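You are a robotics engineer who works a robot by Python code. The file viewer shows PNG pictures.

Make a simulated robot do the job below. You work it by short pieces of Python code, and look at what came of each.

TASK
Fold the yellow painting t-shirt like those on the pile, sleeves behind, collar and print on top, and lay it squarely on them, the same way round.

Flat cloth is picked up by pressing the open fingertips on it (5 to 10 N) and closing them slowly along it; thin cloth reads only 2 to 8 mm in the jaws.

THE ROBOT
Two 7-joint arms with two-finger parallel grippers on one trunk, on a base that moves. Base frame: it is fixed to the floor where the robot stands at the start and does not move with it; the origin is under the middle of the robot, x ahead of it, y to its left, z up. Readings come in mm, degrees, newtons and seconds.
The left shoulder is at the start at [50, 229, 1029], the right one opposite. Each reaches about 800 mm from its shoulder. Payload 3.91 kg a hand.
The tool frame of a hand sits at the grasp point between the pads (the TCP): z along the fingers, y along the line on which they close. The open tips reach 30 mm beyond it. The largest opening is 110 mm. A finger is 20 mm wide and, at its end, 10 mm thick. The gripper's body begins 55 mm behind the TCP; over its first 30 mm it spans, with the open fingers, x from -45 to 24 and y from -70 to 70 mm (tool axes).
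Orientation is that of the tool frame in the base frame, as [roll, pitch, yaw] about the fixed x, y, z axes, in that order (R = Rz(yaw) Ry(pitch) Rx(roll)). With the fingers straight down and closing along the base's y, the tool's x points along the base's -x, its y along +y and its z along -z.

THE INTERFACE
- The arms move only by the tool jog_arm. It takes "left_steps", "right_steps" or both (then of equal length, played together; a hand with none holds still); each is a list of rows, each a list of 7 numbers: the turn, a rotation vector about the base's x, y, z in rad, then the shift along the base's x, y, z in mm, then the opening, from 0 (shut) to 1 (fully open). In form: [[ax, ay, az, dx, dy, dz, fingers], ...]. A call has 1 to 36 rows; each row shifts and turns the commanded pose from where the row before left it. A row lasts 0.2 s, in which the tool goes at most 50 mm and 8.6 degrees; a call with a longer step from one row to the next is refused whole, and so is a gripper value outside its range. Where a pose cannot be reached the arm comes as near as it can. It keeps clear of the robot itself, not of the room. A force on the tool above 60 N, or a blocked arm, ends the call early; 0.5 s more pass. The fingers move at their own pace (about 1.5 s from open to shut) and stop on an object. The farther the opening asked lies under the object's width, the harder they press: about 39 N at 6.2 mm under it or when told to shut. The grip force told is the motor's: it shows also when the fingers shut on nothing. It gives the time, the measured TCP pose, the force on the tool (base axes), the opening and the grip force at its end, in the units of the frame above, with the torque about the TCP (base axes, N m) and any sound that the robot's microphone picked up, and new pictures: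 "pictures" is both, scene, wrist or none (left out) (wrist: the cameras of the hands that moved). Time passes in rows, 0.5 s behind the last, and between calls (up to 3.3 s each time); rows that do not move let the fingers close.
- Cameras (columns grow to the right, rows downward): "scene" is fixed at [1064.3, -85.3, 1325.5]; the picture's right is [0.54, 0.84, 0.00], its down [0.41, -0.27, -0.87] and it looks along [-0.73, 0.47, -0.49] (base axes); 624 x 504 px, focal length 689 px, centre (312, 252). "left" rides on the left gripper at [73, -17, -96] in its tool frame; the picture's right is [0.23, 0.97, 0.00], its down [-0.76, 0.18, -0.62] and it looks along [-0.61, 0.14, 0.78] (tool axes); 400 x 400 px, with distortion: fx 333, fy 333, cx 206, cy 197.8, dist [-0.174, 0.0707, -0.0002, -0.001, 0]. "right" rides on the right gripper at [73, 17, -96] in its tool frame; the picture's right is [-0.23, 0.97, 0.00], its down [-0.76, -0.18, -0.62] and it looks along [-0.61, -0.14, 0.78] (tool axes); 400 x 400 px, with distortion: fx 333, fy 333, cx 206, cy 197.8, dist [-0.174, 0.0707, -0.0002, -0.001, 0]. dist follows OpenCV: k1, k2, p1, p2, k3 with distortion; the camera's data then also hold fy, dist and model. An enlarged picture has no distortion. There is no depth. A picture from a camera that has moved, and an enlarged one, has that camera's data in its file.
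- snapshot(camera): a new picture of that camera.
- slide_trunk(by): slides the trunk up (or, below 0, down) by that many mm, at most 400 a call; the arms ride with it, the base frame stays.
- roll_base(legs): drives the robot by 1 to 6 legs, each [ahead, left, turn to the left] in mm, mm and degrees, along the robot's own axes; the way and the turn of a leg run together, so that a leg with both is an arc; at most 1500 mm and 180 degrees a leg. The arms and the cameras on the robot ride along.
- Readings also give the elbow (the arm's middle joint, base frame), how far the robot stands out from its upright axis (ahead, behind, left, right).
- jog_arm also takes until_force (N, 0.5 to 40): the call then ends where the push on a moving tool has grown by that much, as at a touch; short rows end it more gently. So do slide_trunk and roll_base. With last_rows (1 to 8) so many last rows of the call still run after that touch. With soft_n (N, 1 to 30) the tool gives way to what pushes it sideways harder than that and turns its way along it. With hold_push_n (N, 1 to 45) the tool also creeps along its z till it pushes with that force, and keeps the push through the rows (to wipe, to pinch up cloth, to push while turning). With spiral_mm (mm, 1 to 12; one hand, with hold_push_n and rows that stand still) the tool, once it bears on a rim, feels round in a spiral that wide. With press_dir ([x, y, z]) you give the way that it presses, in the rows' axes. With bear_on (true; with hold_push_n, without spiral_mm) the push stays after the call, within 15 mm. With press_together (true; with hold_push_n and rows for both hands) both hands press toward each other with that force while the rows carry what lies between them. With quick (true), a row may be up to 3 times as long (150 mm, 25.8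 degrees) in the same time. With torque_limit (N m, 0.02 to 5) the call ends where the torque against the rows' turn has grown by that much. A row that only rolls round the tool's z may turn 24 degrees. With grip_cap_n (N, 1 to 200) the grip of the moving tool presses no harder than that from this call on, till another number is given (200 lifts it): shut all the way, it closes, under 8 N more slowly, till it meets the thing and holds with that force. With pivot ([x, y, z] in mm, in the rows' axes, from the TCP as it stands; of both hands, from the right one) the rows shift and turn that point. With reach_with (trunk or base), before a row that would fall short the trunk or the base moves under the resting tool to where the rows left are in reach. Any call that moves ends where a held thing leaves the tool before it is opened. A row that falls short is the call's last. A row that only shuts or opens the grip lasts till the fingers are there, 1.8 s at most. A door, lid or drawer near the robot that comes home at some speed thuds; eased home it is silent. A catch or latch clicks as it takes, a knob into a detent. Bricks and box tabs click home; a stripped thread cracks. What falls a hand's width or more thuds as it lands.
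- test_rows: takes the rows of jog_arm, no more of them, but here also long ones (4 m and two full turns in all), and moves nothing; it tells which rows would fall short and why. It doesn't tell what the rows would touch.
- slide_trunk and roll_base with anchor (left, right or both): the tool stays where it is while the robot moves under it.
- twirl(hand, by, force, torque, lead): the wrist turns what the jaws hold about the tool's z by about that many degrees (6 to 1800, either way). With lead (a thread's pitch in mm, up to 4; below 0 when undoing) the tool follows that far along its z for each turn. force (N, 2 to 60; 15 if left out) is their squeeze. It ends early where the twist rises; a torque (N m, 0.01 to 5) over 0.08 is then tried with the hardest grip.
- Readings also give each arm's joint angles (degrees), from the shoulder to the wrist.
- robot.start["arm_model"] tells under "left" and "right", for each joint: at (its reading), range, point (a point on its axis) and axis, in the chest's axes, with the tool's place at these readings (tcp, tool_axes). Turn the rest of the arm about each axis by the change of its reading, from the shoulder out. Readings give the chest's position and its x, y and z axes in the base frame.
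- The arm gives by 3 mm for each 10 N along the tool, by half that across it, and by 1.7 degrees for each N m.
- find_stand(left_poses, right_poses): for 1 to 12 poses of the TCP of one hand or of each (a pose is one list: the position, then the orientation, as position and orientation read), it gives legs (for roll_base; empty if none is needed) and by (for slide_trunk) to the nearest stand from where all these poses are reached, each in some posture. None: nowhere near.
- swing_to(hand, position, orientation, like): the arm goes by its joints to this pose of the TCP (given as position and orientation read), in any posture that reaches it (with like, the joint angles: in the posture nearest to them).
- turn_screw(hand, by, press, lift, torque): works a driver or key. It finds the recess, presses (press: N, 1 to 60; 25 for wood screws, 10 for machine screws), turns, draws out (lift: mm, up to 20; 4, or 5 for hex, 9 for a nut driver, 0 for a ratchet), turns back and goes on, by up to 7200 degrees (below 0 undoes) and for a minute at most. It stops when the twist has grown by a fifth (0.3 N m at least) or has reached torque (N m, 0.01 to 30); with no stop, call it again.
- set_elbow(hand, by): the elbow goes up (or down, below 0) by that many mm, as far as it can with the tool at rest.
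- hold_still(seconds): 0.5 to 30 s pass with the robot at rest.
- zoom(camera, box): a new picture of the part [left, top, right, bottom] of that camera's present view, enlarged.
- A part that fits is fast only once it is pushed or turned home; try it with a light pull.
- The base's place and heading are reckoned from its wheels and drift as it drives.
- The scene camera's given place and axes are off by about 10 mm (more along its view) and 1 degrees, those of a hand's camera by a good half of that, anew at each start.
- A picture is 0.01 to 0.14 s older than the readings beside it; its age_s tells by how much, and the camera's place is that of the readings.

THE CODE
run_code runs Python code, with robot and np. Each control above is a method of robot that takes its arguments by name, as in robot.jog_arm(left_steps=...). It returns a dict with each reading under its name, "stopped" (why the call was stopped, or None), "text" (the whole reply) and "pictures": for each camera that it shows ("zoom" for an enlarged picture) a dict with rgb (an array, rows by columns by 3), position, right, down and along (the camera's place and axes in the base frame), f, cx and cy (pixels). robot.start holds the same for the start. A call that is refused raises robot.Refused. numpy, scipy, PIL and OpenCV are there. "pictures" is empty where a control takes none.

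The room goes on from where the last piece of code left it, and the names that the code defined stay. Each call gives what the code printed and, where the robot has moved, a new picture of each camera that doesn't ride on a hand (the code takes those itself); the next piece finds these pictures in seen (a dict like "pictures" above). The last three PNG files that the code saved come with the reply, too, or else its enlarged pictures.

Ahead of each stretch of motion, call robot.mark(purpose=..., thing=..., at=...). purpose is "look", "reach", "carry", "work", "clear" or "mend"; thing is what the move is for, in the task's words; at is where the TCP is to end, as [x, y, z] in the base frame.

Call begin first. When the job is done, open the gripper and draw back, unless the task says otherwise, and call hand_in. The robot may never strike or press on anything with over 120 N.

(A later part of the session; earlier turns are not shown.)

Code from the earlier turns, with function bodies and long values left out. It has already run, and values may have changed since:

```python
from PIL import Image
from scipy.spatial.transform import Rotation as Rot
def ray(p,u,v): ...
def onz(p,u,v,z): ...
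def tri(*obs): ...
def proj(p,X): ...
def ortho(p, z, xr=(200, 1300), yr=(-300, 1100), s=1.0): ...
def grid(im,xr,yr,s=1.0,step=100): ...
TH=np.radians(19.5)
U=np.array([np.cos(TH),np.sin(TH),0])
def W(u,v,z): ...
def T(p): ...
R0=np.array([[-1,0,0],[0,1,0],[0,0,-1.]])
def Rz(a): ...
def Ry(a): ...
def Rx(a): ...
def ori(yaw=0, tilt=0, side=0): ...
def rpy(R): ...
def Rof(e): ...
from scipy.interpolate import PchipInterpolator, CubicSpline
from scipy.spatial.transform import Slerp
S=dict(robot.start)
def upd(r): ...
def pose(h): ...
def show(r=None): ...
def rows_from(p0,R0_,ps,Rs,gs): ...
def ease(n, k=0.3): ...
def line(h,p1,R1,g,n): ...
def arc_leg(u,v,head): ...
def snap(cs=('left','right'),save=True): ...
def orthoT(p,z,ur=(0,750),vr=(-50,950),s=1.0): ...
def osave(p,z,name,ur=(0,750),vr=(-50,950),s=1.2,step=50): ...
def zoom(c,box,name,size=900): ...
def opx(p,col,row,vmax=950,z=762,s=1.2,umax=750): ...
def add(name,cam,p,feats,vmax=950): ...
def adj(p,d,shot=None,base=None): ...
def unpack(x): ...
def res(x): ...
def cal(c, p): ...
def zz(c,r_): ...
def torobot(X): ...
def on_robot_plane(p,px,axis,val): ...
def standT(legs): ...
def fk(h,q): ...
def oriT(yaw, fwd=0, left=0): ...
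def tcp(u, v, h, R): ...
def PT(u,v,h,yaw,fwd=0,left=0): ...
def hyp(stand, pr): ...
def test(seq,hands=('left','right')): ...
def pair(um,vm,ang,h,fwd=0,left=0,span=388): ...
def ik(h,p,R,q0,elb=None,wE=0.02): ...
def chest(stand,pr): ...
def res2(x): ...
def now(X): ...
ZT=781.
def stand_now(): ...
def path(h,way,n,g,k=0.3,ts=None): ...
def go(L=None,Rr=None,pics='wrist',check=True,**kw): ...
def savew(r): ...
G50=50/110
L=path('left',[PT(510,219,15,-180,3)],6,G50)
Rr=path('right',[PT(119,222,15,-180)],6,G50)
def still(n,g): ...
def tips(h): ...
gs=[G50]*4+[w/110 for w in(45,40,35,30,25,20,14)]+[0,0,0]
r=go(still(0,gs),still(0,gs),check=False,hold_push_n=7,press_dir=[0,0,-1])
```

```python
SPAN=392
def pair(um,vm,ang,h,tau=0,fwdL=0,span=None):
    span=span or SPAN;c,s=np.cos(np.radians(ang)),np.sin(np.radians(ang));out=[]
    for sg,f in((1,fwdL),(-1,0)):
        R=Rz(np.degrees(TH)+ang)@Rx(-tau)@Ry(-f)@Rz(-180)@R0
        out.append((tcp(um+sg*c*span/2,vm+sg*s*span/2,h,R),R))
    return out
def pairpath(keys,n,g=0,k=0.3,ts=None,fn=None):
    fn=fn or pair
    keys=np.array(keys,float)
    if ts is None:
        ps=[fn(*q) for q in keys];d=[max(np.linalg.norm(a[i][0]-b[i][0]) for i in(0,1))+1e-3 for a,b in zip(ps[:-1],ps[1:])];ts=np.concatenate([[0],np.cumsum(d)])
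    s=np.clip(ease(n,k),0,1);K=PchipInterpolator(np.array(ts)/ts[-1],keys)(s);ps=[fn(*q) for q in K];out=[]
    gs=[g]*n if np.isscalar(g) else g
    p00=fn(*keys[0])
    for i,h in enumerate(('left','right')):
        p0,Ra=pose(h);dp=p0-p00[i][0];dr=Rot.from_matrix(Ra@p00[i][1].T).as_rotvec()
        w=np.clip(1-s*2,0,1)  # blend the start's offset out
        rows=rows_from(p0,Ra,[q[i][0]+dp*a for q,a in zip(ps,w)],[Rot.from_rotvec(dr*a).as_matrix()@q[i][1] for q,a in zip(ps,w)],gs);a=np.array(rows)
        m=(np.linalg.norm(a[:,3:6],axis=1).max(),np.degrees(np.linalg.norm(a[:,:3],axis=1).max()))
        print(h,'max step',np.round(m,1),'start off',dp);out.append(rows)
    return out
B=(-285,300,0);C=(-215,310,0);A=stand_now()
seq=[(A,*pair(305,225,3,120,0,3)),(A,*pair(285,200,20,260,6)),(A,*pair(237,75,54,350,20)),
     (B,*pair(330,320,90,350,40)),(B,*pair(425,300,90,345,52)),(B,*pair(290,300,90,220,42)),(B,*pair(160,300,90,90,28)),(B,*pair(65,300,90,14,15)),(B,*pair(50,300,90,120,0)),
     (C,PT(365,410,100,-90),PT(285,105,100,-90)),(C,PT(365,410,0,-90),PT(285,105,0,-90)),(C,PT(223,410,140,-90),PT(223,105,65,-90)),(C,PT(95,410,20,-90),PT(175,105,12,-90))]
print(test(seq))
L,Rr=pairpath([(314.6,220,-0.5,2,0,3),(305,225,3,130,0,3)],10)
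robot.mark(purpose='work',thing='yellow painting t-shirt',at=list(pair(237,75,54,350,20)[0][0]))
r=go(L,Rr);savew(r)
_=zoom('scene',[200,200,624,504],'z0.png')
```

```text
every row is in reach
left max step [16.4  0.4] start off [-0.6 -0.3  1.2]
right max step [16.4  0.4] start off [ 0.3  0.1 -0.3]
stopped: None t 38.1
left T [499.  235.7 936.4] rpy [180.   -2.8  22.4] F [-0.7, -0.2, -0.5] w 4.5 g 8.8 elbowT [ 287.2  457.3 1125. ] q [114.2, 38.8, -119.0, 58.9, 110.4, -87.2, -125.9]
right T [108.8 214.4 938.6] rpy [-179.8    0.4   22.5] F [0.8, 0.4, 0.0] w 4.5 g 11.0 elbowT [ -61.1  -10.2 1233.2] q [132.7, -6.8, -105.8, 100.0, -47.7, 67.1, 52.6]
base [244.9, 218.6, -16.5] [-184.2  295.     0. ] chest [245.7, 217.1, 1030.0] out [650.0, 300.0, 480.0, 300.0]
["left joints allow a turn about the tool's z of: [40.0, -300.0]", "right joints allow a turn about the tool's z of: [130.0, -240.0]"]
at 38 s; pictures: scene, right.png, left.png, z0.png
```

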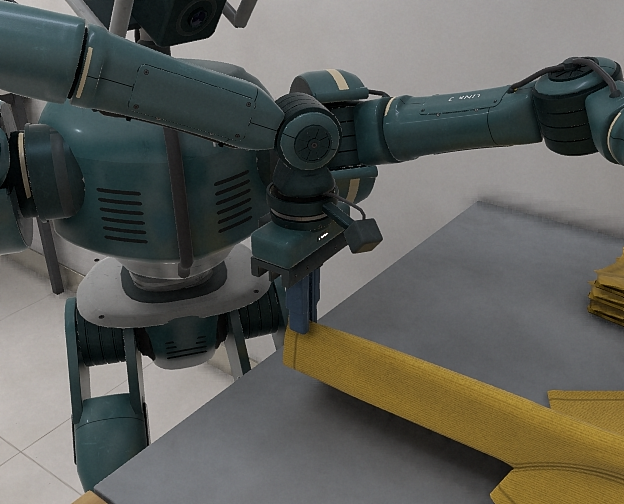

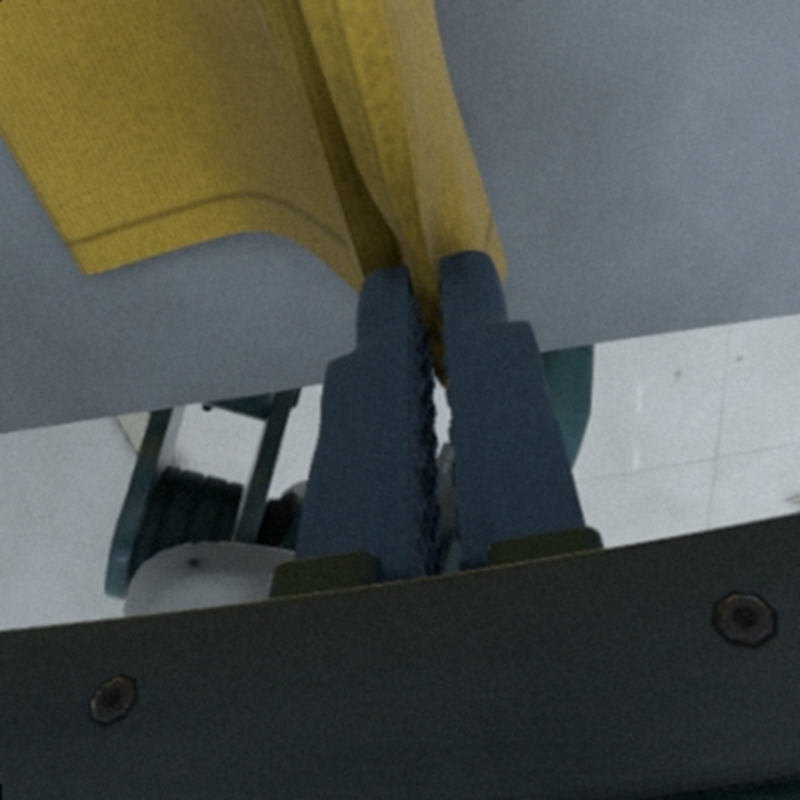

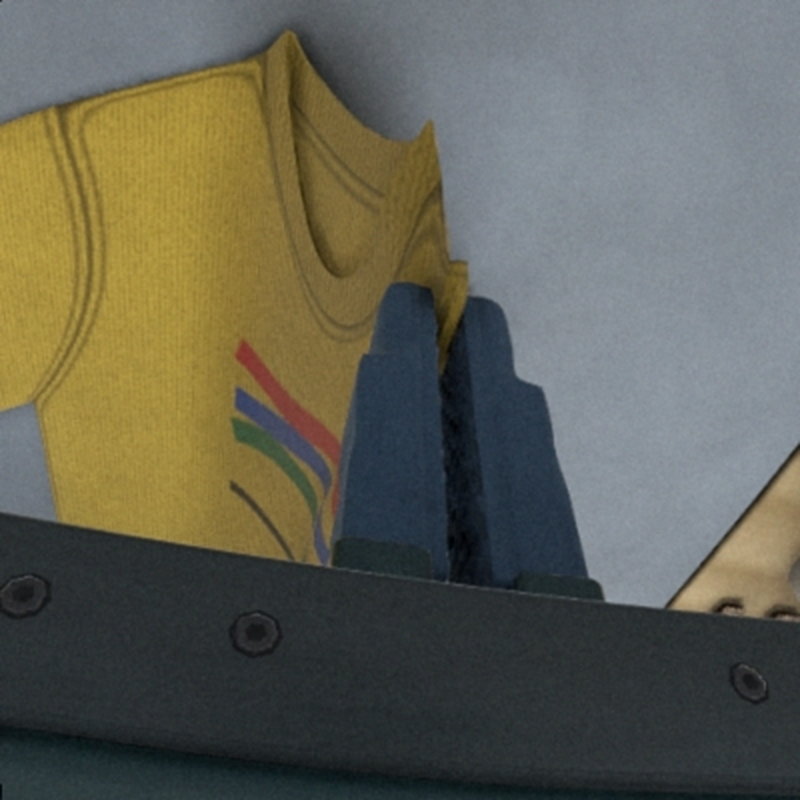

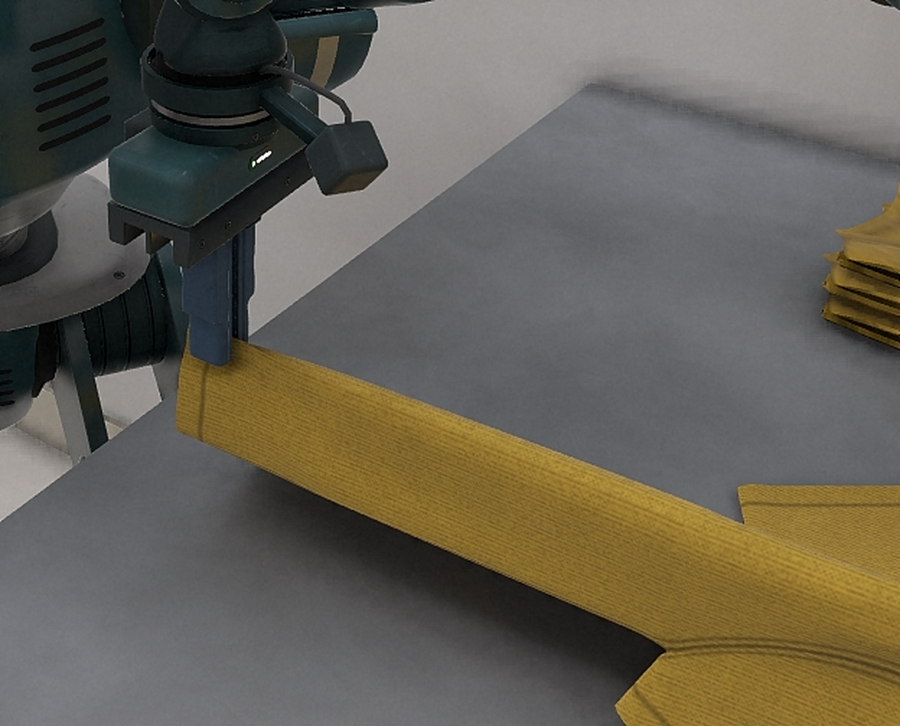

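```python
L,Rr=pairpath([(304,225,3,127,0,3),(285,200,20,265,6,0),(240,85,54,362,20,0)],22)
r=go(L,Rr);savew(r)
```

```text
left max step [21.2  3.8] start off [ 0.6  0.8 -1.6]
right max step [23.6  3.8] start off [ 0.6 -0.2  0.6]
stopped: None t 43.2
left T [ 347.3  249.8 1171.1] rpy [160.1  -0.3  73.7] F [-0.2, -0.5, -0.4] w 4.5 g 9.0 elbowT [ 211.   548.  1225.9] q [150.8, 45.7, -116.4, 87.1, 116.9, -96.4, -53.6]
right T [ 116.9  -67.  1171. ] rpy [159.8   0.2  73.5] F [1.1, 0.7, 0.1] w 4.2 g 10.2 elbowT [-191.7 -137.1 1236.1] q [136.7, 27.2, -95.1, 83.9, -67.3, 99.6, -32.5]
base [244.9, 218.6, -16.5] [-184.2  295.     0. ] chest [245.7, 217.0, 1029.9] out [490.0, 300.0, 510.0, 420.0]
["left joints allow a turn about the tool's z of: [120.0, -230.0]", "right joints allow a turn about the tool's z of: [230.0, -140.0]"]
at 43 s; pictures: scene, right.png, left.png
```

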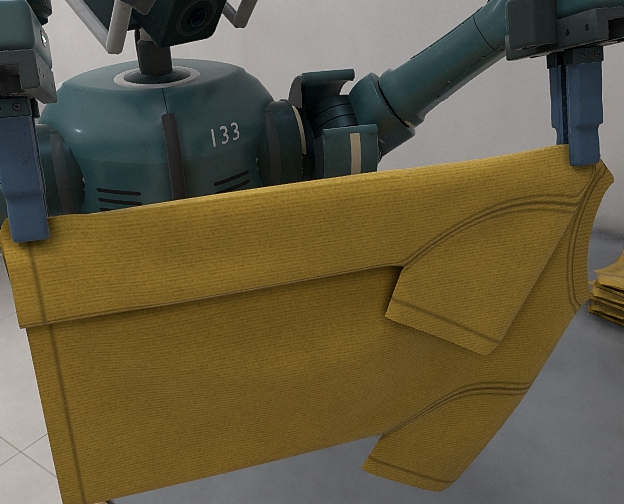

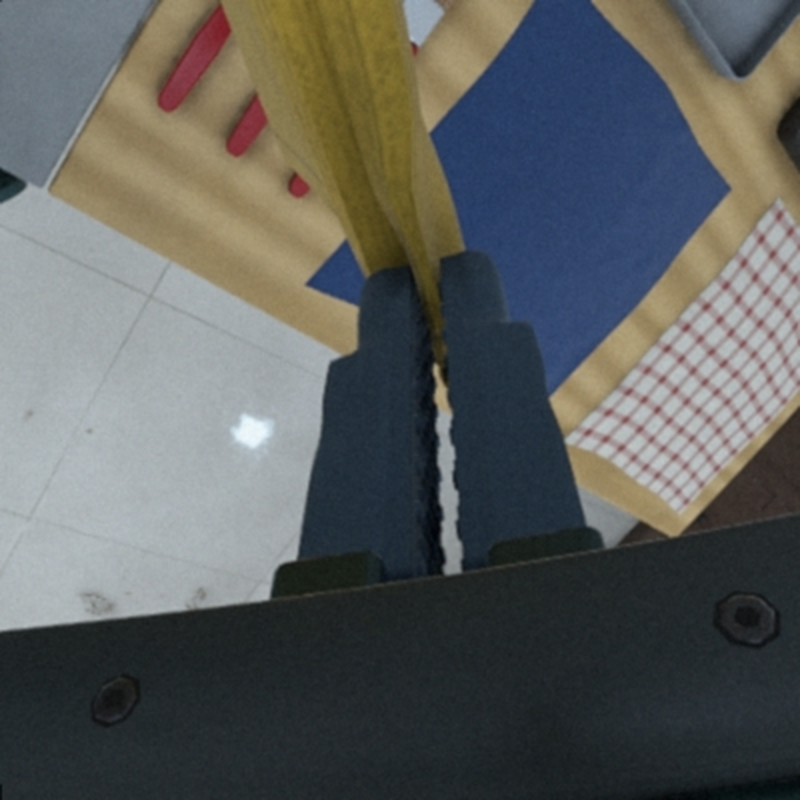

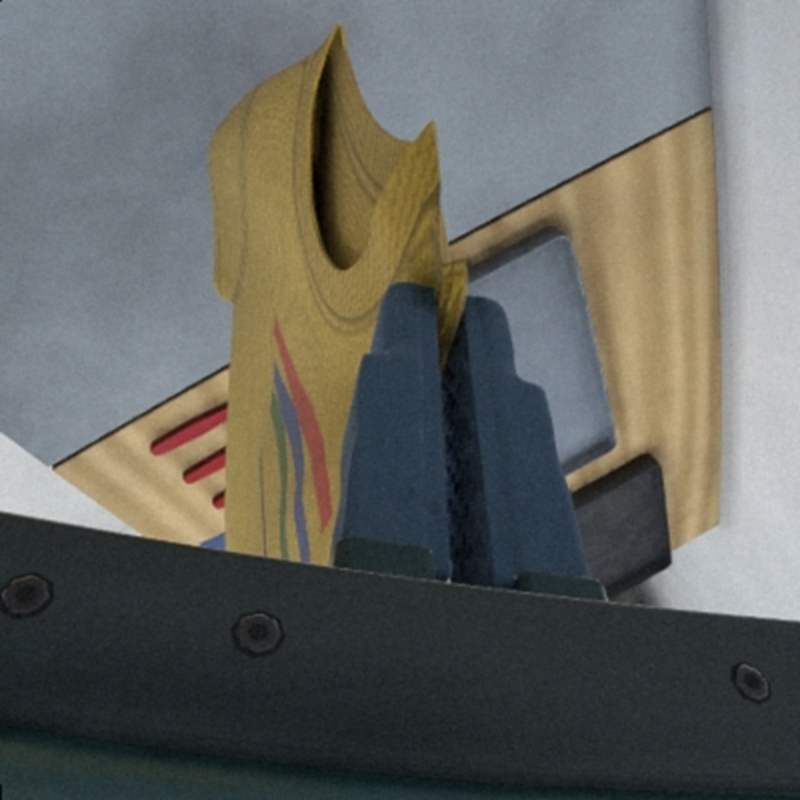

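```python
leg=arc_leg(-285,300,19.5);print(leg)
robot.mark(purpose='carry',thing='yellow painting t-shirt',at=list(W(190,575,1171)))
r=upd(robot.roll_base(legs=[leg]));show(r)
PE=snap();print(tips('left'),tips('right'))
```

```text
[-99.04050466376944, -26.840751736930077, 36.0]
stopped: None t 45.5
left T [ 165.   582.5 1170.9] rpy [160.2  -0.3 110.5] F [0.3, -0.5, -0.4] w 4.5 g 9.0 elbowT [-123.   739.6 1226.1] q [150.8, 45.6, -116.4, 87.1, 116.9, -96.4, -53.6]
right T [ 170.6  190.9 1170.8] rpy [159.8   0.2 110.3] F [0.6, 1.2, 0.0] w 4.2 g 10.1 elbowT [ -34.8  -50.3 1236. ] q [136.7, 27.2, -95.1, 84.0, -67.4, 99.6, -32.4]
base [147.5, 190.0, 20.3] [-285.6  300.6    0. ] chest [147.4, 188.2, 1029.7] out [490.0, 300.0, 510.0, 420.0]
[175.2 582.9 361.7] [181.  190.9 361.6]
at 46 s; pictures: scene, left.png, right.png
```

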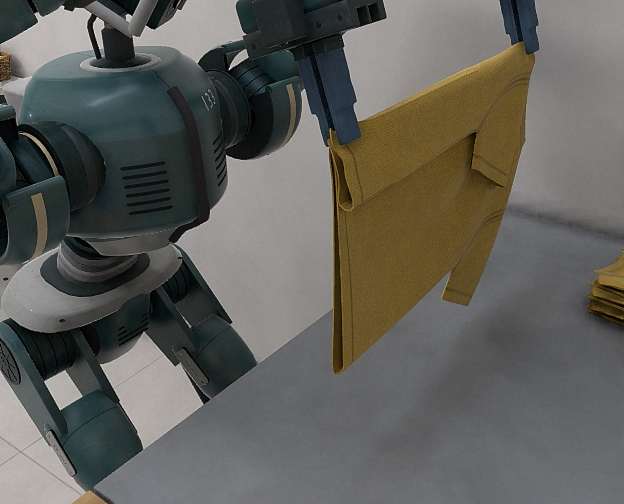

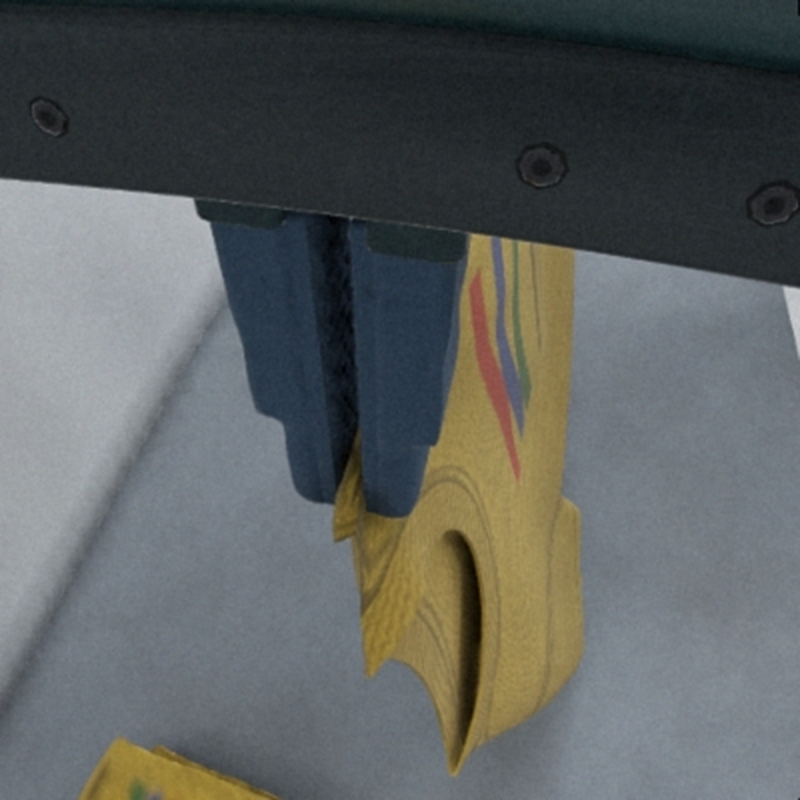

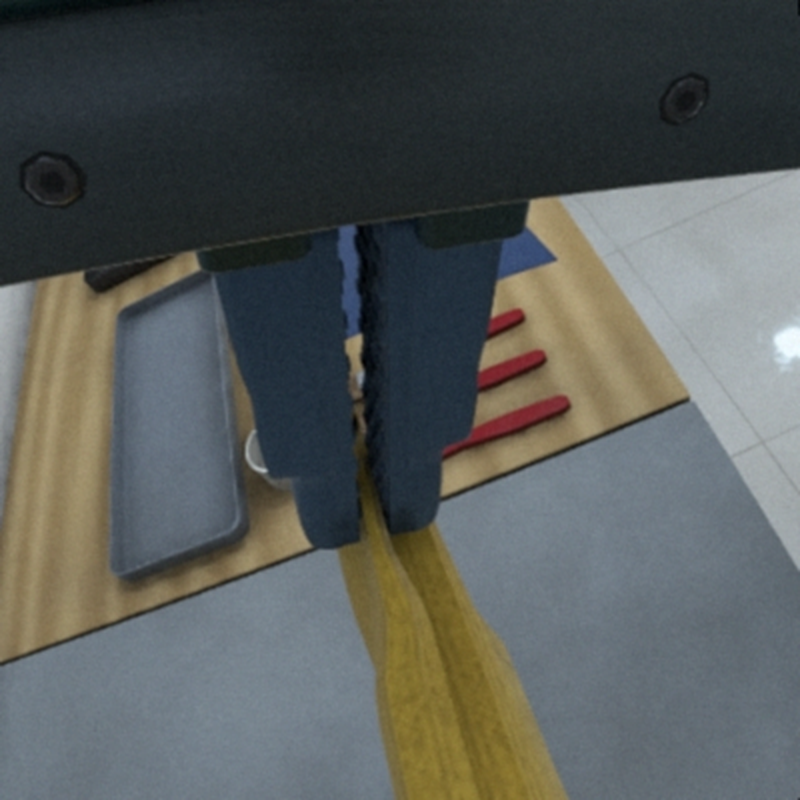

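```python
print('table corner now',T(onz(cal('right',PE['right']),399.5-690/2,399.5-401/2,781)))
sc=cal('scene',seen['scene'])
def onu(p,px,u):
    o,d=ray(p,*px);return T(o+d*(u-T(o)[0])/(d@U))-[0,0,ZT]
print('sleeve tip',onu(sc,(467,305),182),'hem corner',onu(sc,(338,373),182))
L,Rr=pairpath([(178,387,90.8,361.6,20),(320,325,90,360,38),(430,305,90,352,52)],16,k=0.4)
robot.mark(purpose='carry',thing='yellow painting t-shirt',at=list(pair(62,305,90,14,20)[0][0]))
r=go(L,Rr);savew(r)
```

```text
table corner now [  1.8   9.6 781. ]
sleeve tip [182.  477.3  52.5] hem corner [182.  185.9 123.2]
left max step [22.7  2.9] start off [ 0.1 -0.3  0.1]
right max step [22.4  2.9] start off [0.1 0.1 0. ]
stopped: None t 49.9
left T [ 406.   500.9 1151.1] rpy [128.1   0.  109.6] F [-0.2, -0.4, -0.6] w 4.5 g 8.9 elbowT [  -5.6  634.5 1203.9] q [128.1, 22.5, -116.4, 58.7, 96.0, -56.0, -53.2]
right T [ 405.8  109.5 1151.7] rpy [128.1   0.1 109.6] F [1.7, 1.2, -0.2] w 4.2 g 9.9 elbowT [  14.   -44.3 1178. ] q [121.8, 26.0, -101.7, 60.8, -97.2, 63.9, -51.2]
base [147.4, 189.9, 20.3] [-285.7  300.5    0. ] chest [147.0, 188.1, 1029.9] out [730.0, 300.0, 400.0, 420.0]
["left joints allow a turn about the tool's z of: [110.0, -230.0]", "right joints allow a turn about the tool's z of: [220.0, -120.0]"]
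at 50 s; pictures: scene, right.png, left.png
```

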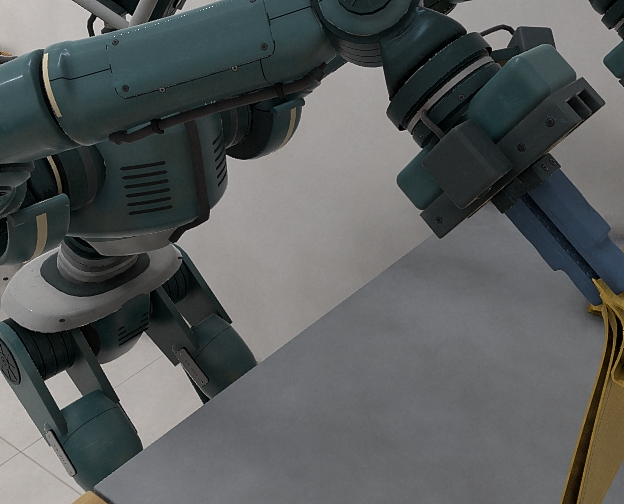

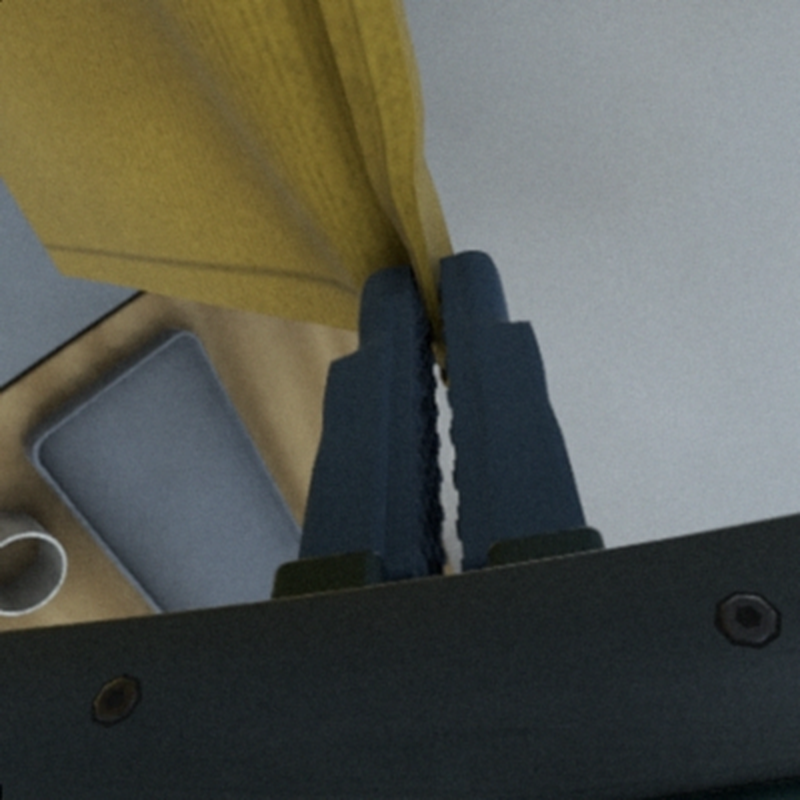

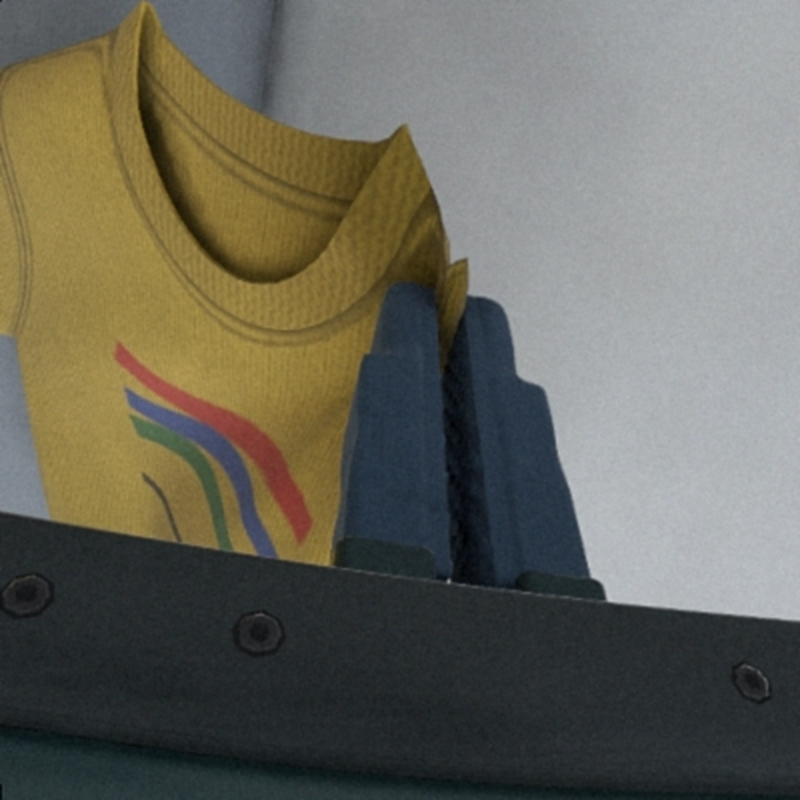

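```python
L,Rr=pairpath([(429.5,305,90,351.5,52),(405,305,90,322,51),(300,305,90,228,44),(235,305,90,168,38)],18,k=0.2)
r=go(L,Rr);savew(r)
```

```text
left max step [17.   1.2] start off [ 0.2 -0.   0.1]
right max step [17.   1.2] start off [-0.2  0.5  0.7]
stopped: None t 54.6
left T [216.2 501.3 972.9] rpy [141.9   0.2 109.2] F [0.3, -0.6, -0.4] w 4.5 g 8.7 elbowT [ -72.2  742.7 1179.9] q [134.0, 46.1, -124.8, 117.2, 79.2, -60.3, -18.2]
right T [216.8 108.6 972.7] rpy [141.9  -0.2 109.6] F [1.5, 1.5, 0.0] w 4.2 g 8.9 elbowT [ -47.1 -154.1 1135.9] q [121.9, 50.6, -109.5, 118.3, -105.8, 71.0, -18.2]
base [147.4, 189.9, 20.3] [-285.7  300.5    0. ] chest [147.0, 188.1, 1030.2] out [530.0, 300.0, 510.0, 520.0]
["left joints allow a turn about the tool's z of: [150.0, -190.0]", "right joints allow a turn about the tool's z of: [190.0, -150.0]"]
at 55 s; pictures: scene, right.png, left.png
```

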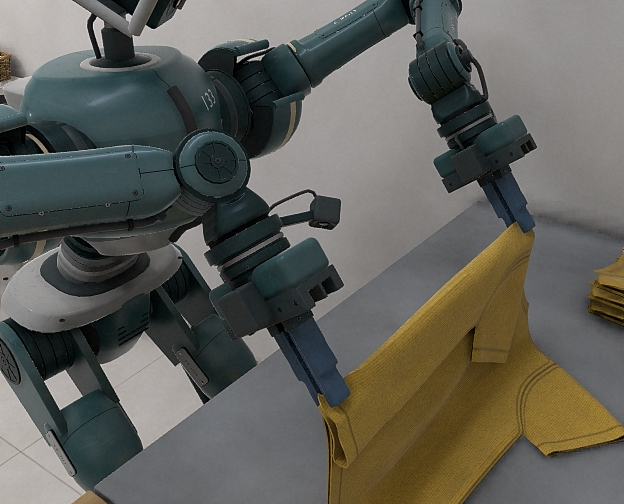

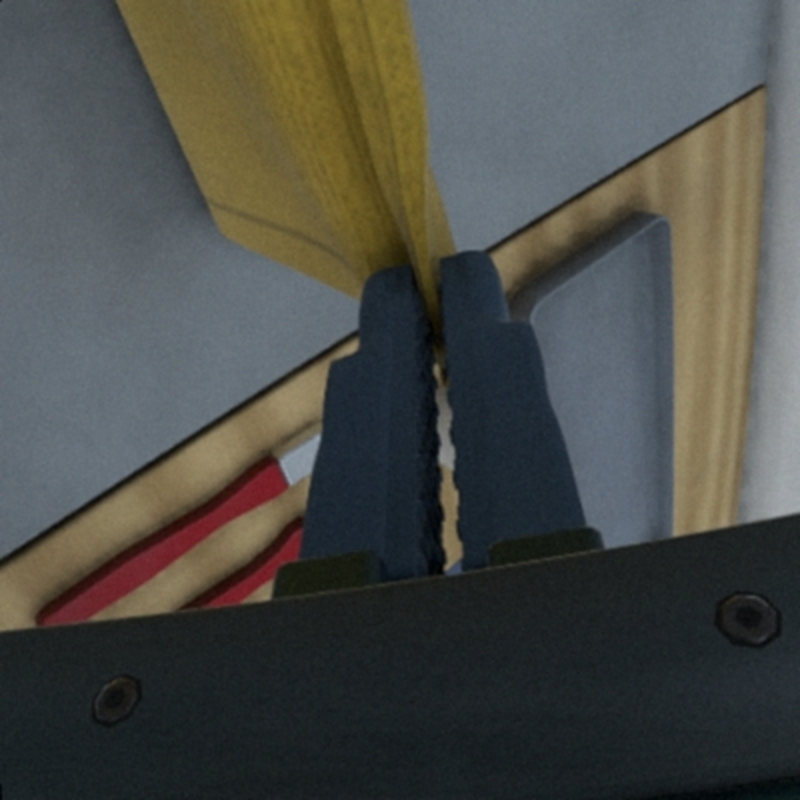

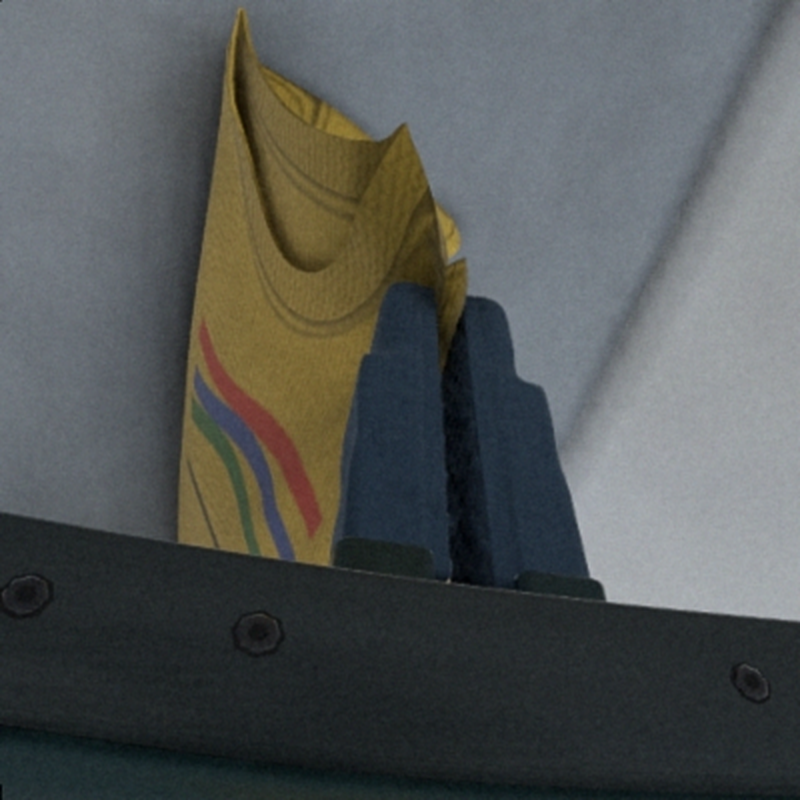

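```python
for tau in [35,30,25,20,15]:
    L,Rr=pairpath([(235,305,90,168,38),(190,305,90,138,36),(120,305,90,68,(36+tau)/2),(62,305,90,12,tau)],18,k=0.25)
    t=robot.test_rows(left_steps=L,right_steps=Rr)['text'];print(tau,t)
    if 'every row' in t: break
for h,i in(('left',0),('right',1)):
    p,R=chest(stand_now(),pair(62,305,90,12,tau)[i]);q,e=ik(h,p,R,np.array(S[h+'_joint angles']),np.array([150,600*(1-2*i),250.]));print(q,e,fk(h,q)[2][3])
```

```text
left max step [15.8  0.6] start off [-0.4  0.2  0.3]
right max step [15.8  0.6] start off [ 0.4 -0.3  0.1]
35 left hand would fall short: row 13, 14, 15, 16, 17 (row 13: joint 4 at its end (1 is at the shoulder); short by 16.0 mm and 0.0 degrees; the last pose is in reach with the trunk moved by 100.0 mm; with reach_with the robot looks for a place from which the rows are in reach)
right hand would fall short: row 12, 13, 14, 15, 16, 17 (row 12: joint 4 at its end (1 is at the shoulder); short by 8.0 mm and 0.0 degrees; the last pose is in reach with the trunk moved by 100.0 mm; with reach_with the robot looks for a place from which the rows are in reach)
left max step [15.7  0.6] start off [-0.4  0.2  0.3]
right max step [15.7  0.6] start off [ 0.4 -0.3  0.1]
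30 left hand would fall short: row 14, 15, 16, 17 (row 14: joint 4 at its end (1 is at the shoulder); short by 16.0 mm and 0.0 degrees; the last pose is in reach with the trunk moved by 100.0 mm; with reach_with the robot looks for a place from which the rows are in reach)
right hand would fall short: row 13, 14, 15, 16, 17 (row 13: joint 4 at its end (1 is at the shoulder); short by 9.0 mm and 0.0 degrees; the last pose is in reach with the trunk moved by 100.0 mm; with reach_with the robot looks for a place from which the rows are in reach)
left max step [15.5  1.1] start off [-0.4  0.2  0.3]
right max step [15.5  1.1] start off [ 0.4 -0.3  0.1]
25 left hand would fall short: row 15, 16, 18 (row 15: joint 4 at its end (1 is at the shoulder); short by 7.0 mm and 0.0 degrees; the last pose is in reach with the trunk moved by 50.0 mm; with reach_with the robot looks for a place from which the rows are in reach)
right hand would fall short: row 14, 15, 16, 18 (row 14: joint 4 at its end (1 is at the shoulder); short by 5.0 mm and 0.0 degrees; the last pose is in reach with the trunk moved by 100.0 mm; with reach_with the robot looks for a place from which the rows are in reach)
left max step [15.3  1.6] start off [-0.4  0.2  0.3]
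right max step [15.3  1.6] start off [ 0.4 -0.3  0.1]
20 every row is in reach
[ 131.2   45.  -142.9  142.    68.8  -55.4    5.6] 6.257906150538133 [232.  439.6 138. ]
[ 130.6   44.8 -142.2  142.  -110.6   56.4    7.2] 10.657670820335873 [ 233.9 -438.6  136.8]
at 55 s; pictures: scene
```

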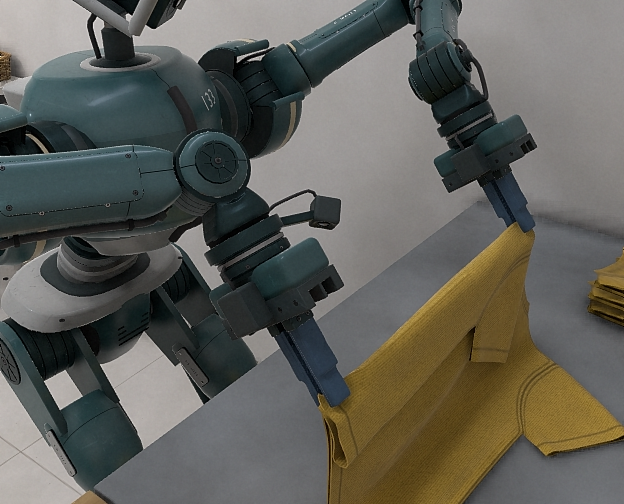

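```python
L,Rr=pairpath([(235,305,90,168,38),(190,305,90,138,35),(125,305,90,68,27),(70,305,90,12,20)],18,k=0.25)
r=go(L,Rr);savew(r)
_=zoom('scene',[200,280,624,504],'z0.png',1000)
```

```text
left max step [15.   1.4] start off [-0.4  0.2  0.3]
right max step [15.   1.4] start off [ 0.4 -0.3  0.1]
stopped: None t 59.3
left T [ 59.8 500.4 822.1] rpy [159.9  -0.3 109.8] F [0.4, -0.4, -0.1] w 4.2 g 8.7 elbowT [ -66.5  776.9 1101.2] q [115.2, 55.1, -124.8, 141.6, 67.0, -69.2, -0.8]
right T [ 59.2 109.3 820.7] rpy [159.8   0.2 109.6] F [1.1, 1.3, 0.7] w 3.8 g 9.9 elbowT [ -51.1 -175.  1086. ] q [110.6, 56.3, -120.0, 142.9, -114.4, 72.8, 1.0]
base [147.4, 189.9, 20.3] [-285.7  300.5    0. ] chest [146.9, 188.1, 1029.7] out [380.0, 300.0, 540.0, 540.0]
["left joints allow a turn about the tool's z of: [180.0, -180.0]", "right joints allow a turn about the tool's z of: [180.0, -180.0]"]
at 59 s; pictures: scene, right.png, left.png, z0.png
```

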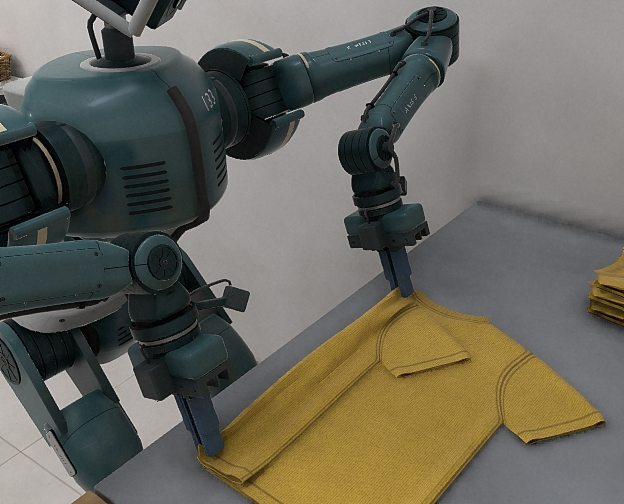

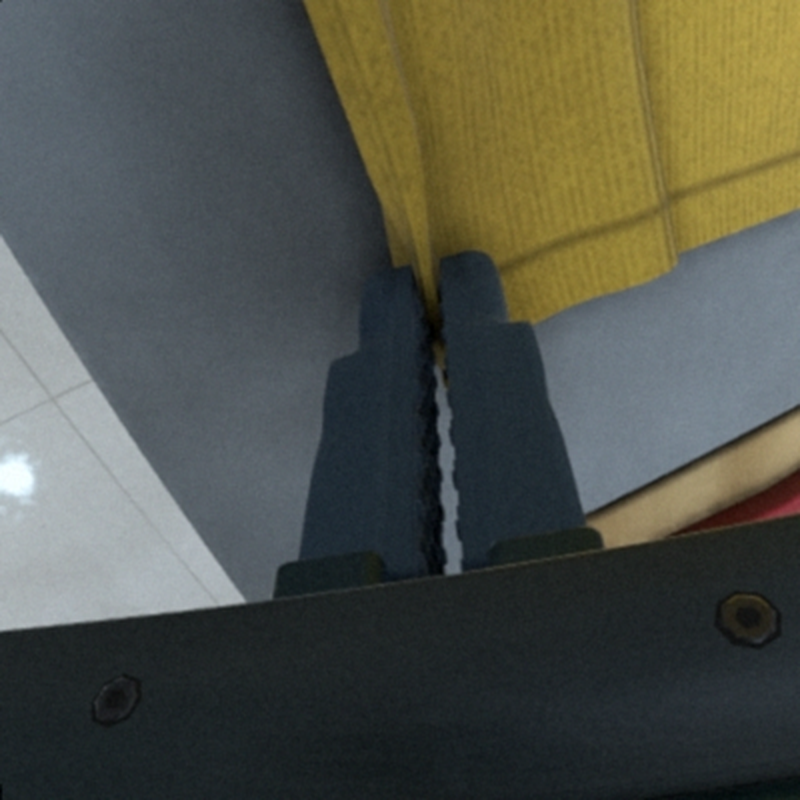

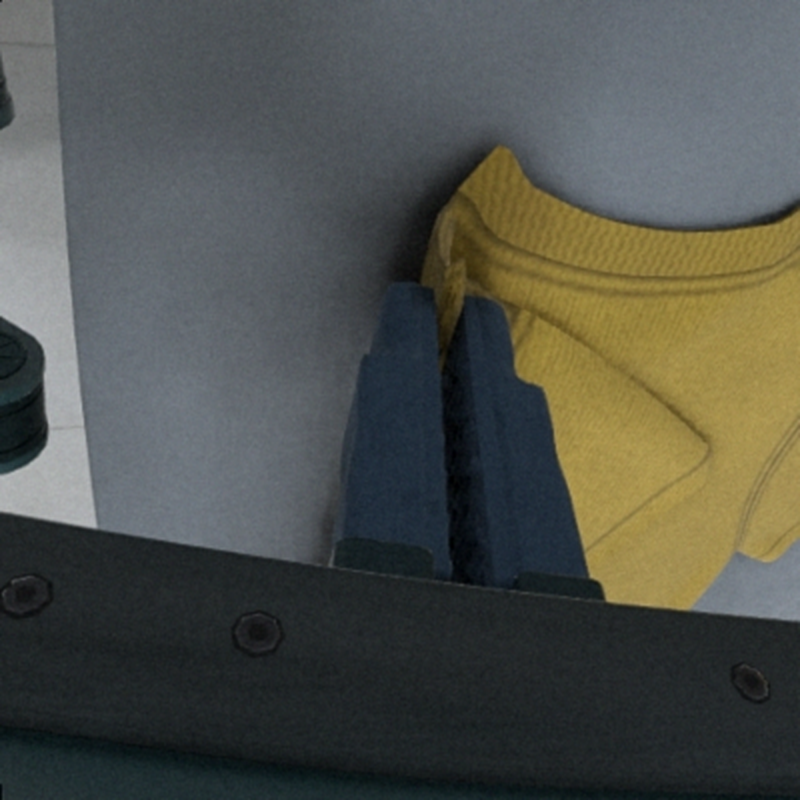

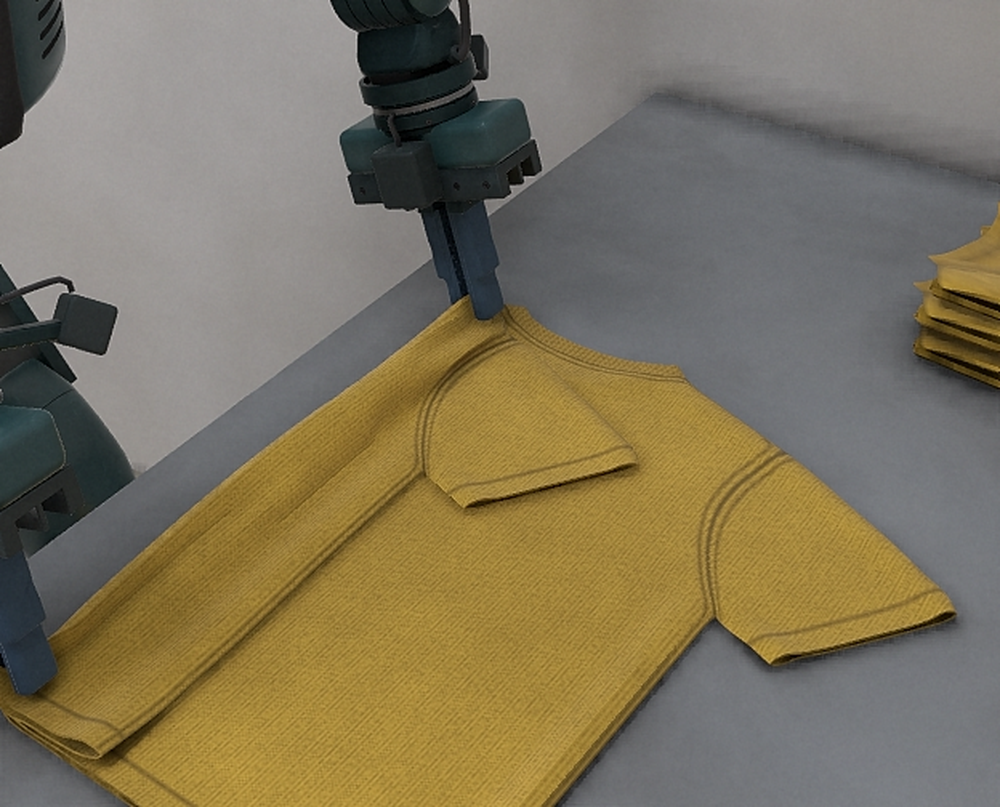

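```python
gs=[14/110,20/110,24/110]
L0=still(0,gs);R0s=still(0,gs)
L=L0+path('left',[PT(64,501,50,-90,12),PT(120,490,130,-90,5),PT(220,450,150,-90,0)],14,[24/110]*5+[40/110]*9)
Rr=R0s+path('right',[PT(64,109,50,-90,12),PT(115,112,130,-90,5),PT(190,120,150,-90,0)],14,[24/110]*5+[40/110]*9)
robot.mark(purpose='clear',thing='yellow painting t-shirt',at=list(PT(220,450,150,-90)[0]))
r=go(L,Rr);savew(r);PF=r['pictures']
_=zoom('scene',[180,260,624,504],'z0.png',1000)
```

```text
stopped: None t 68.4
left T [219.8 450.  960.2] rpy [-180.     0.   109.3] F [-0.2, 0.3, -0.2] w 40.2 g 0.1 elbowT [   9.7  664.9 1155.1] q [117.8, 28.7, -109.8, 83.5, 114.6, -87.5, -41.1]
right T [190.7 119.9 960.7] rpy [-179.7    0.2  109.4] F [-0.2, 0.2, 0.6] w 39.9 g 0.1 elbowT [  -5.9 -106.1 1144.9] q [118.6, 39.1, -107.7, 94.2, -68.0, 89.9, -37.4]
base [147.4, 189.9, 20.3] [-285.7  300.5    0. ] chest [146.9, 188.1, 1029.8] out [560.0, 300.0, 430.0, 480.0]
["left joints allow a turn about the tool's z of: [130.0, -230.0]", "right joints allow a turn about the tool's z of: [220.0, -130.0]"]
at 68 s; pictures: scene, right.png, left.png, z0.png
```

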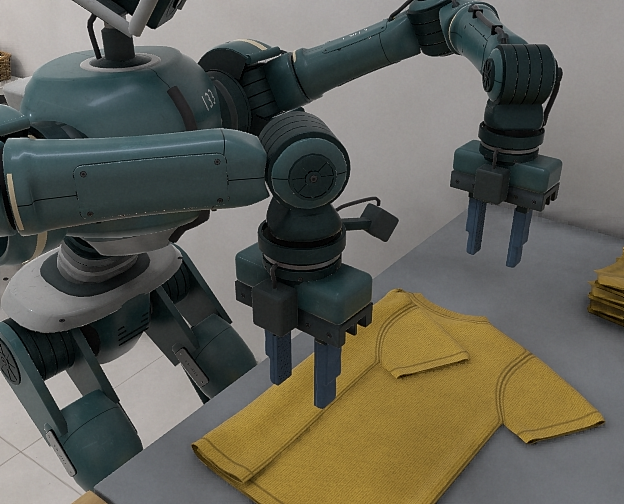

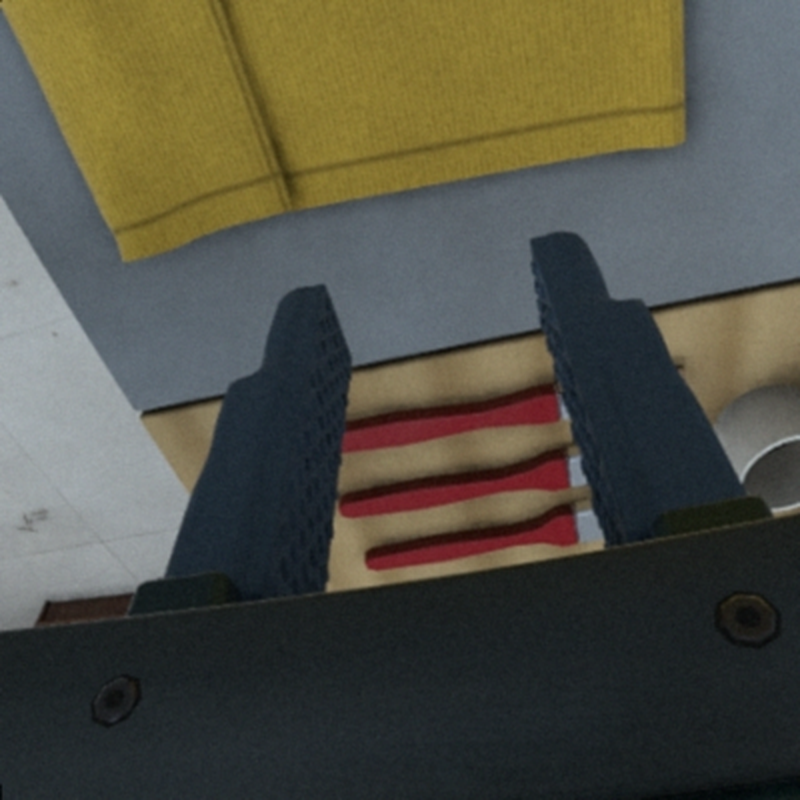

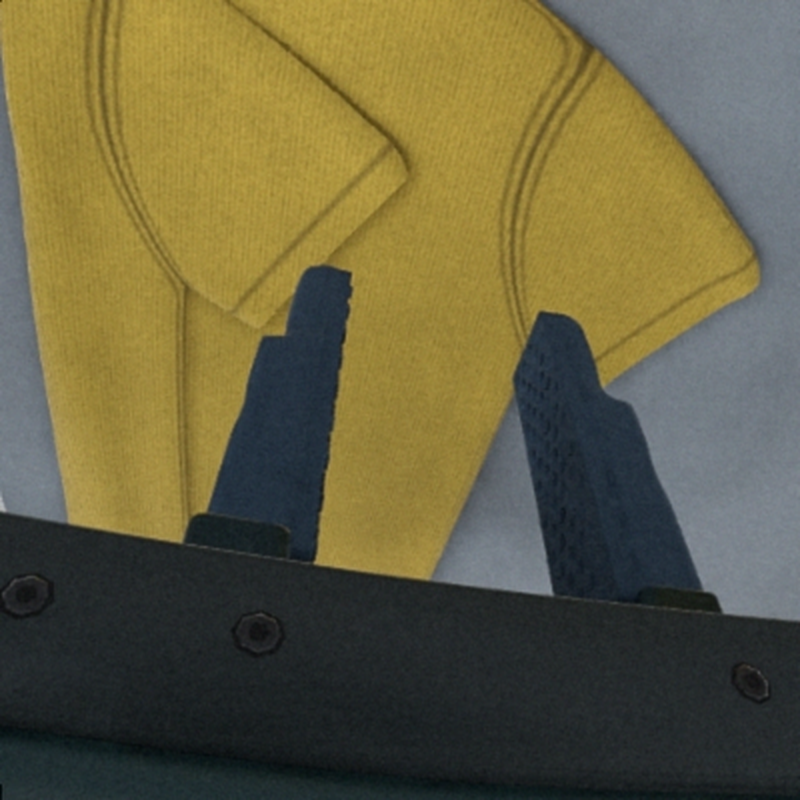

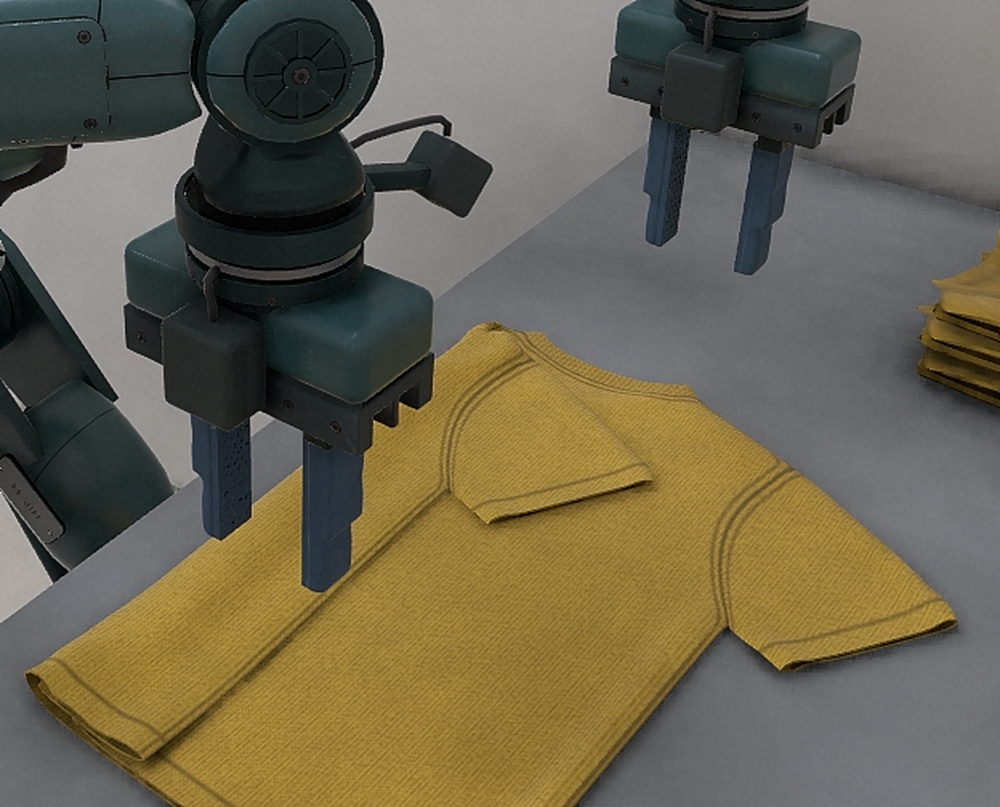

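```python
SF_=seen['scene']
osave(cal('left',PF['left']),787,'a.png',ur=(0,430),vr=(50,580),s=2,step=20)
osave(cal('right',PF['right']),787,'b.png',ur=(0,430),vr=(-20,300),s=2,step=20)
osave(cal('scene',SF_),787,'c.png',ur=(0,430),vr=(50,580),s=2,step=20)
```

```text
at 68 s; pictures: a.png, b.png, c.png
```

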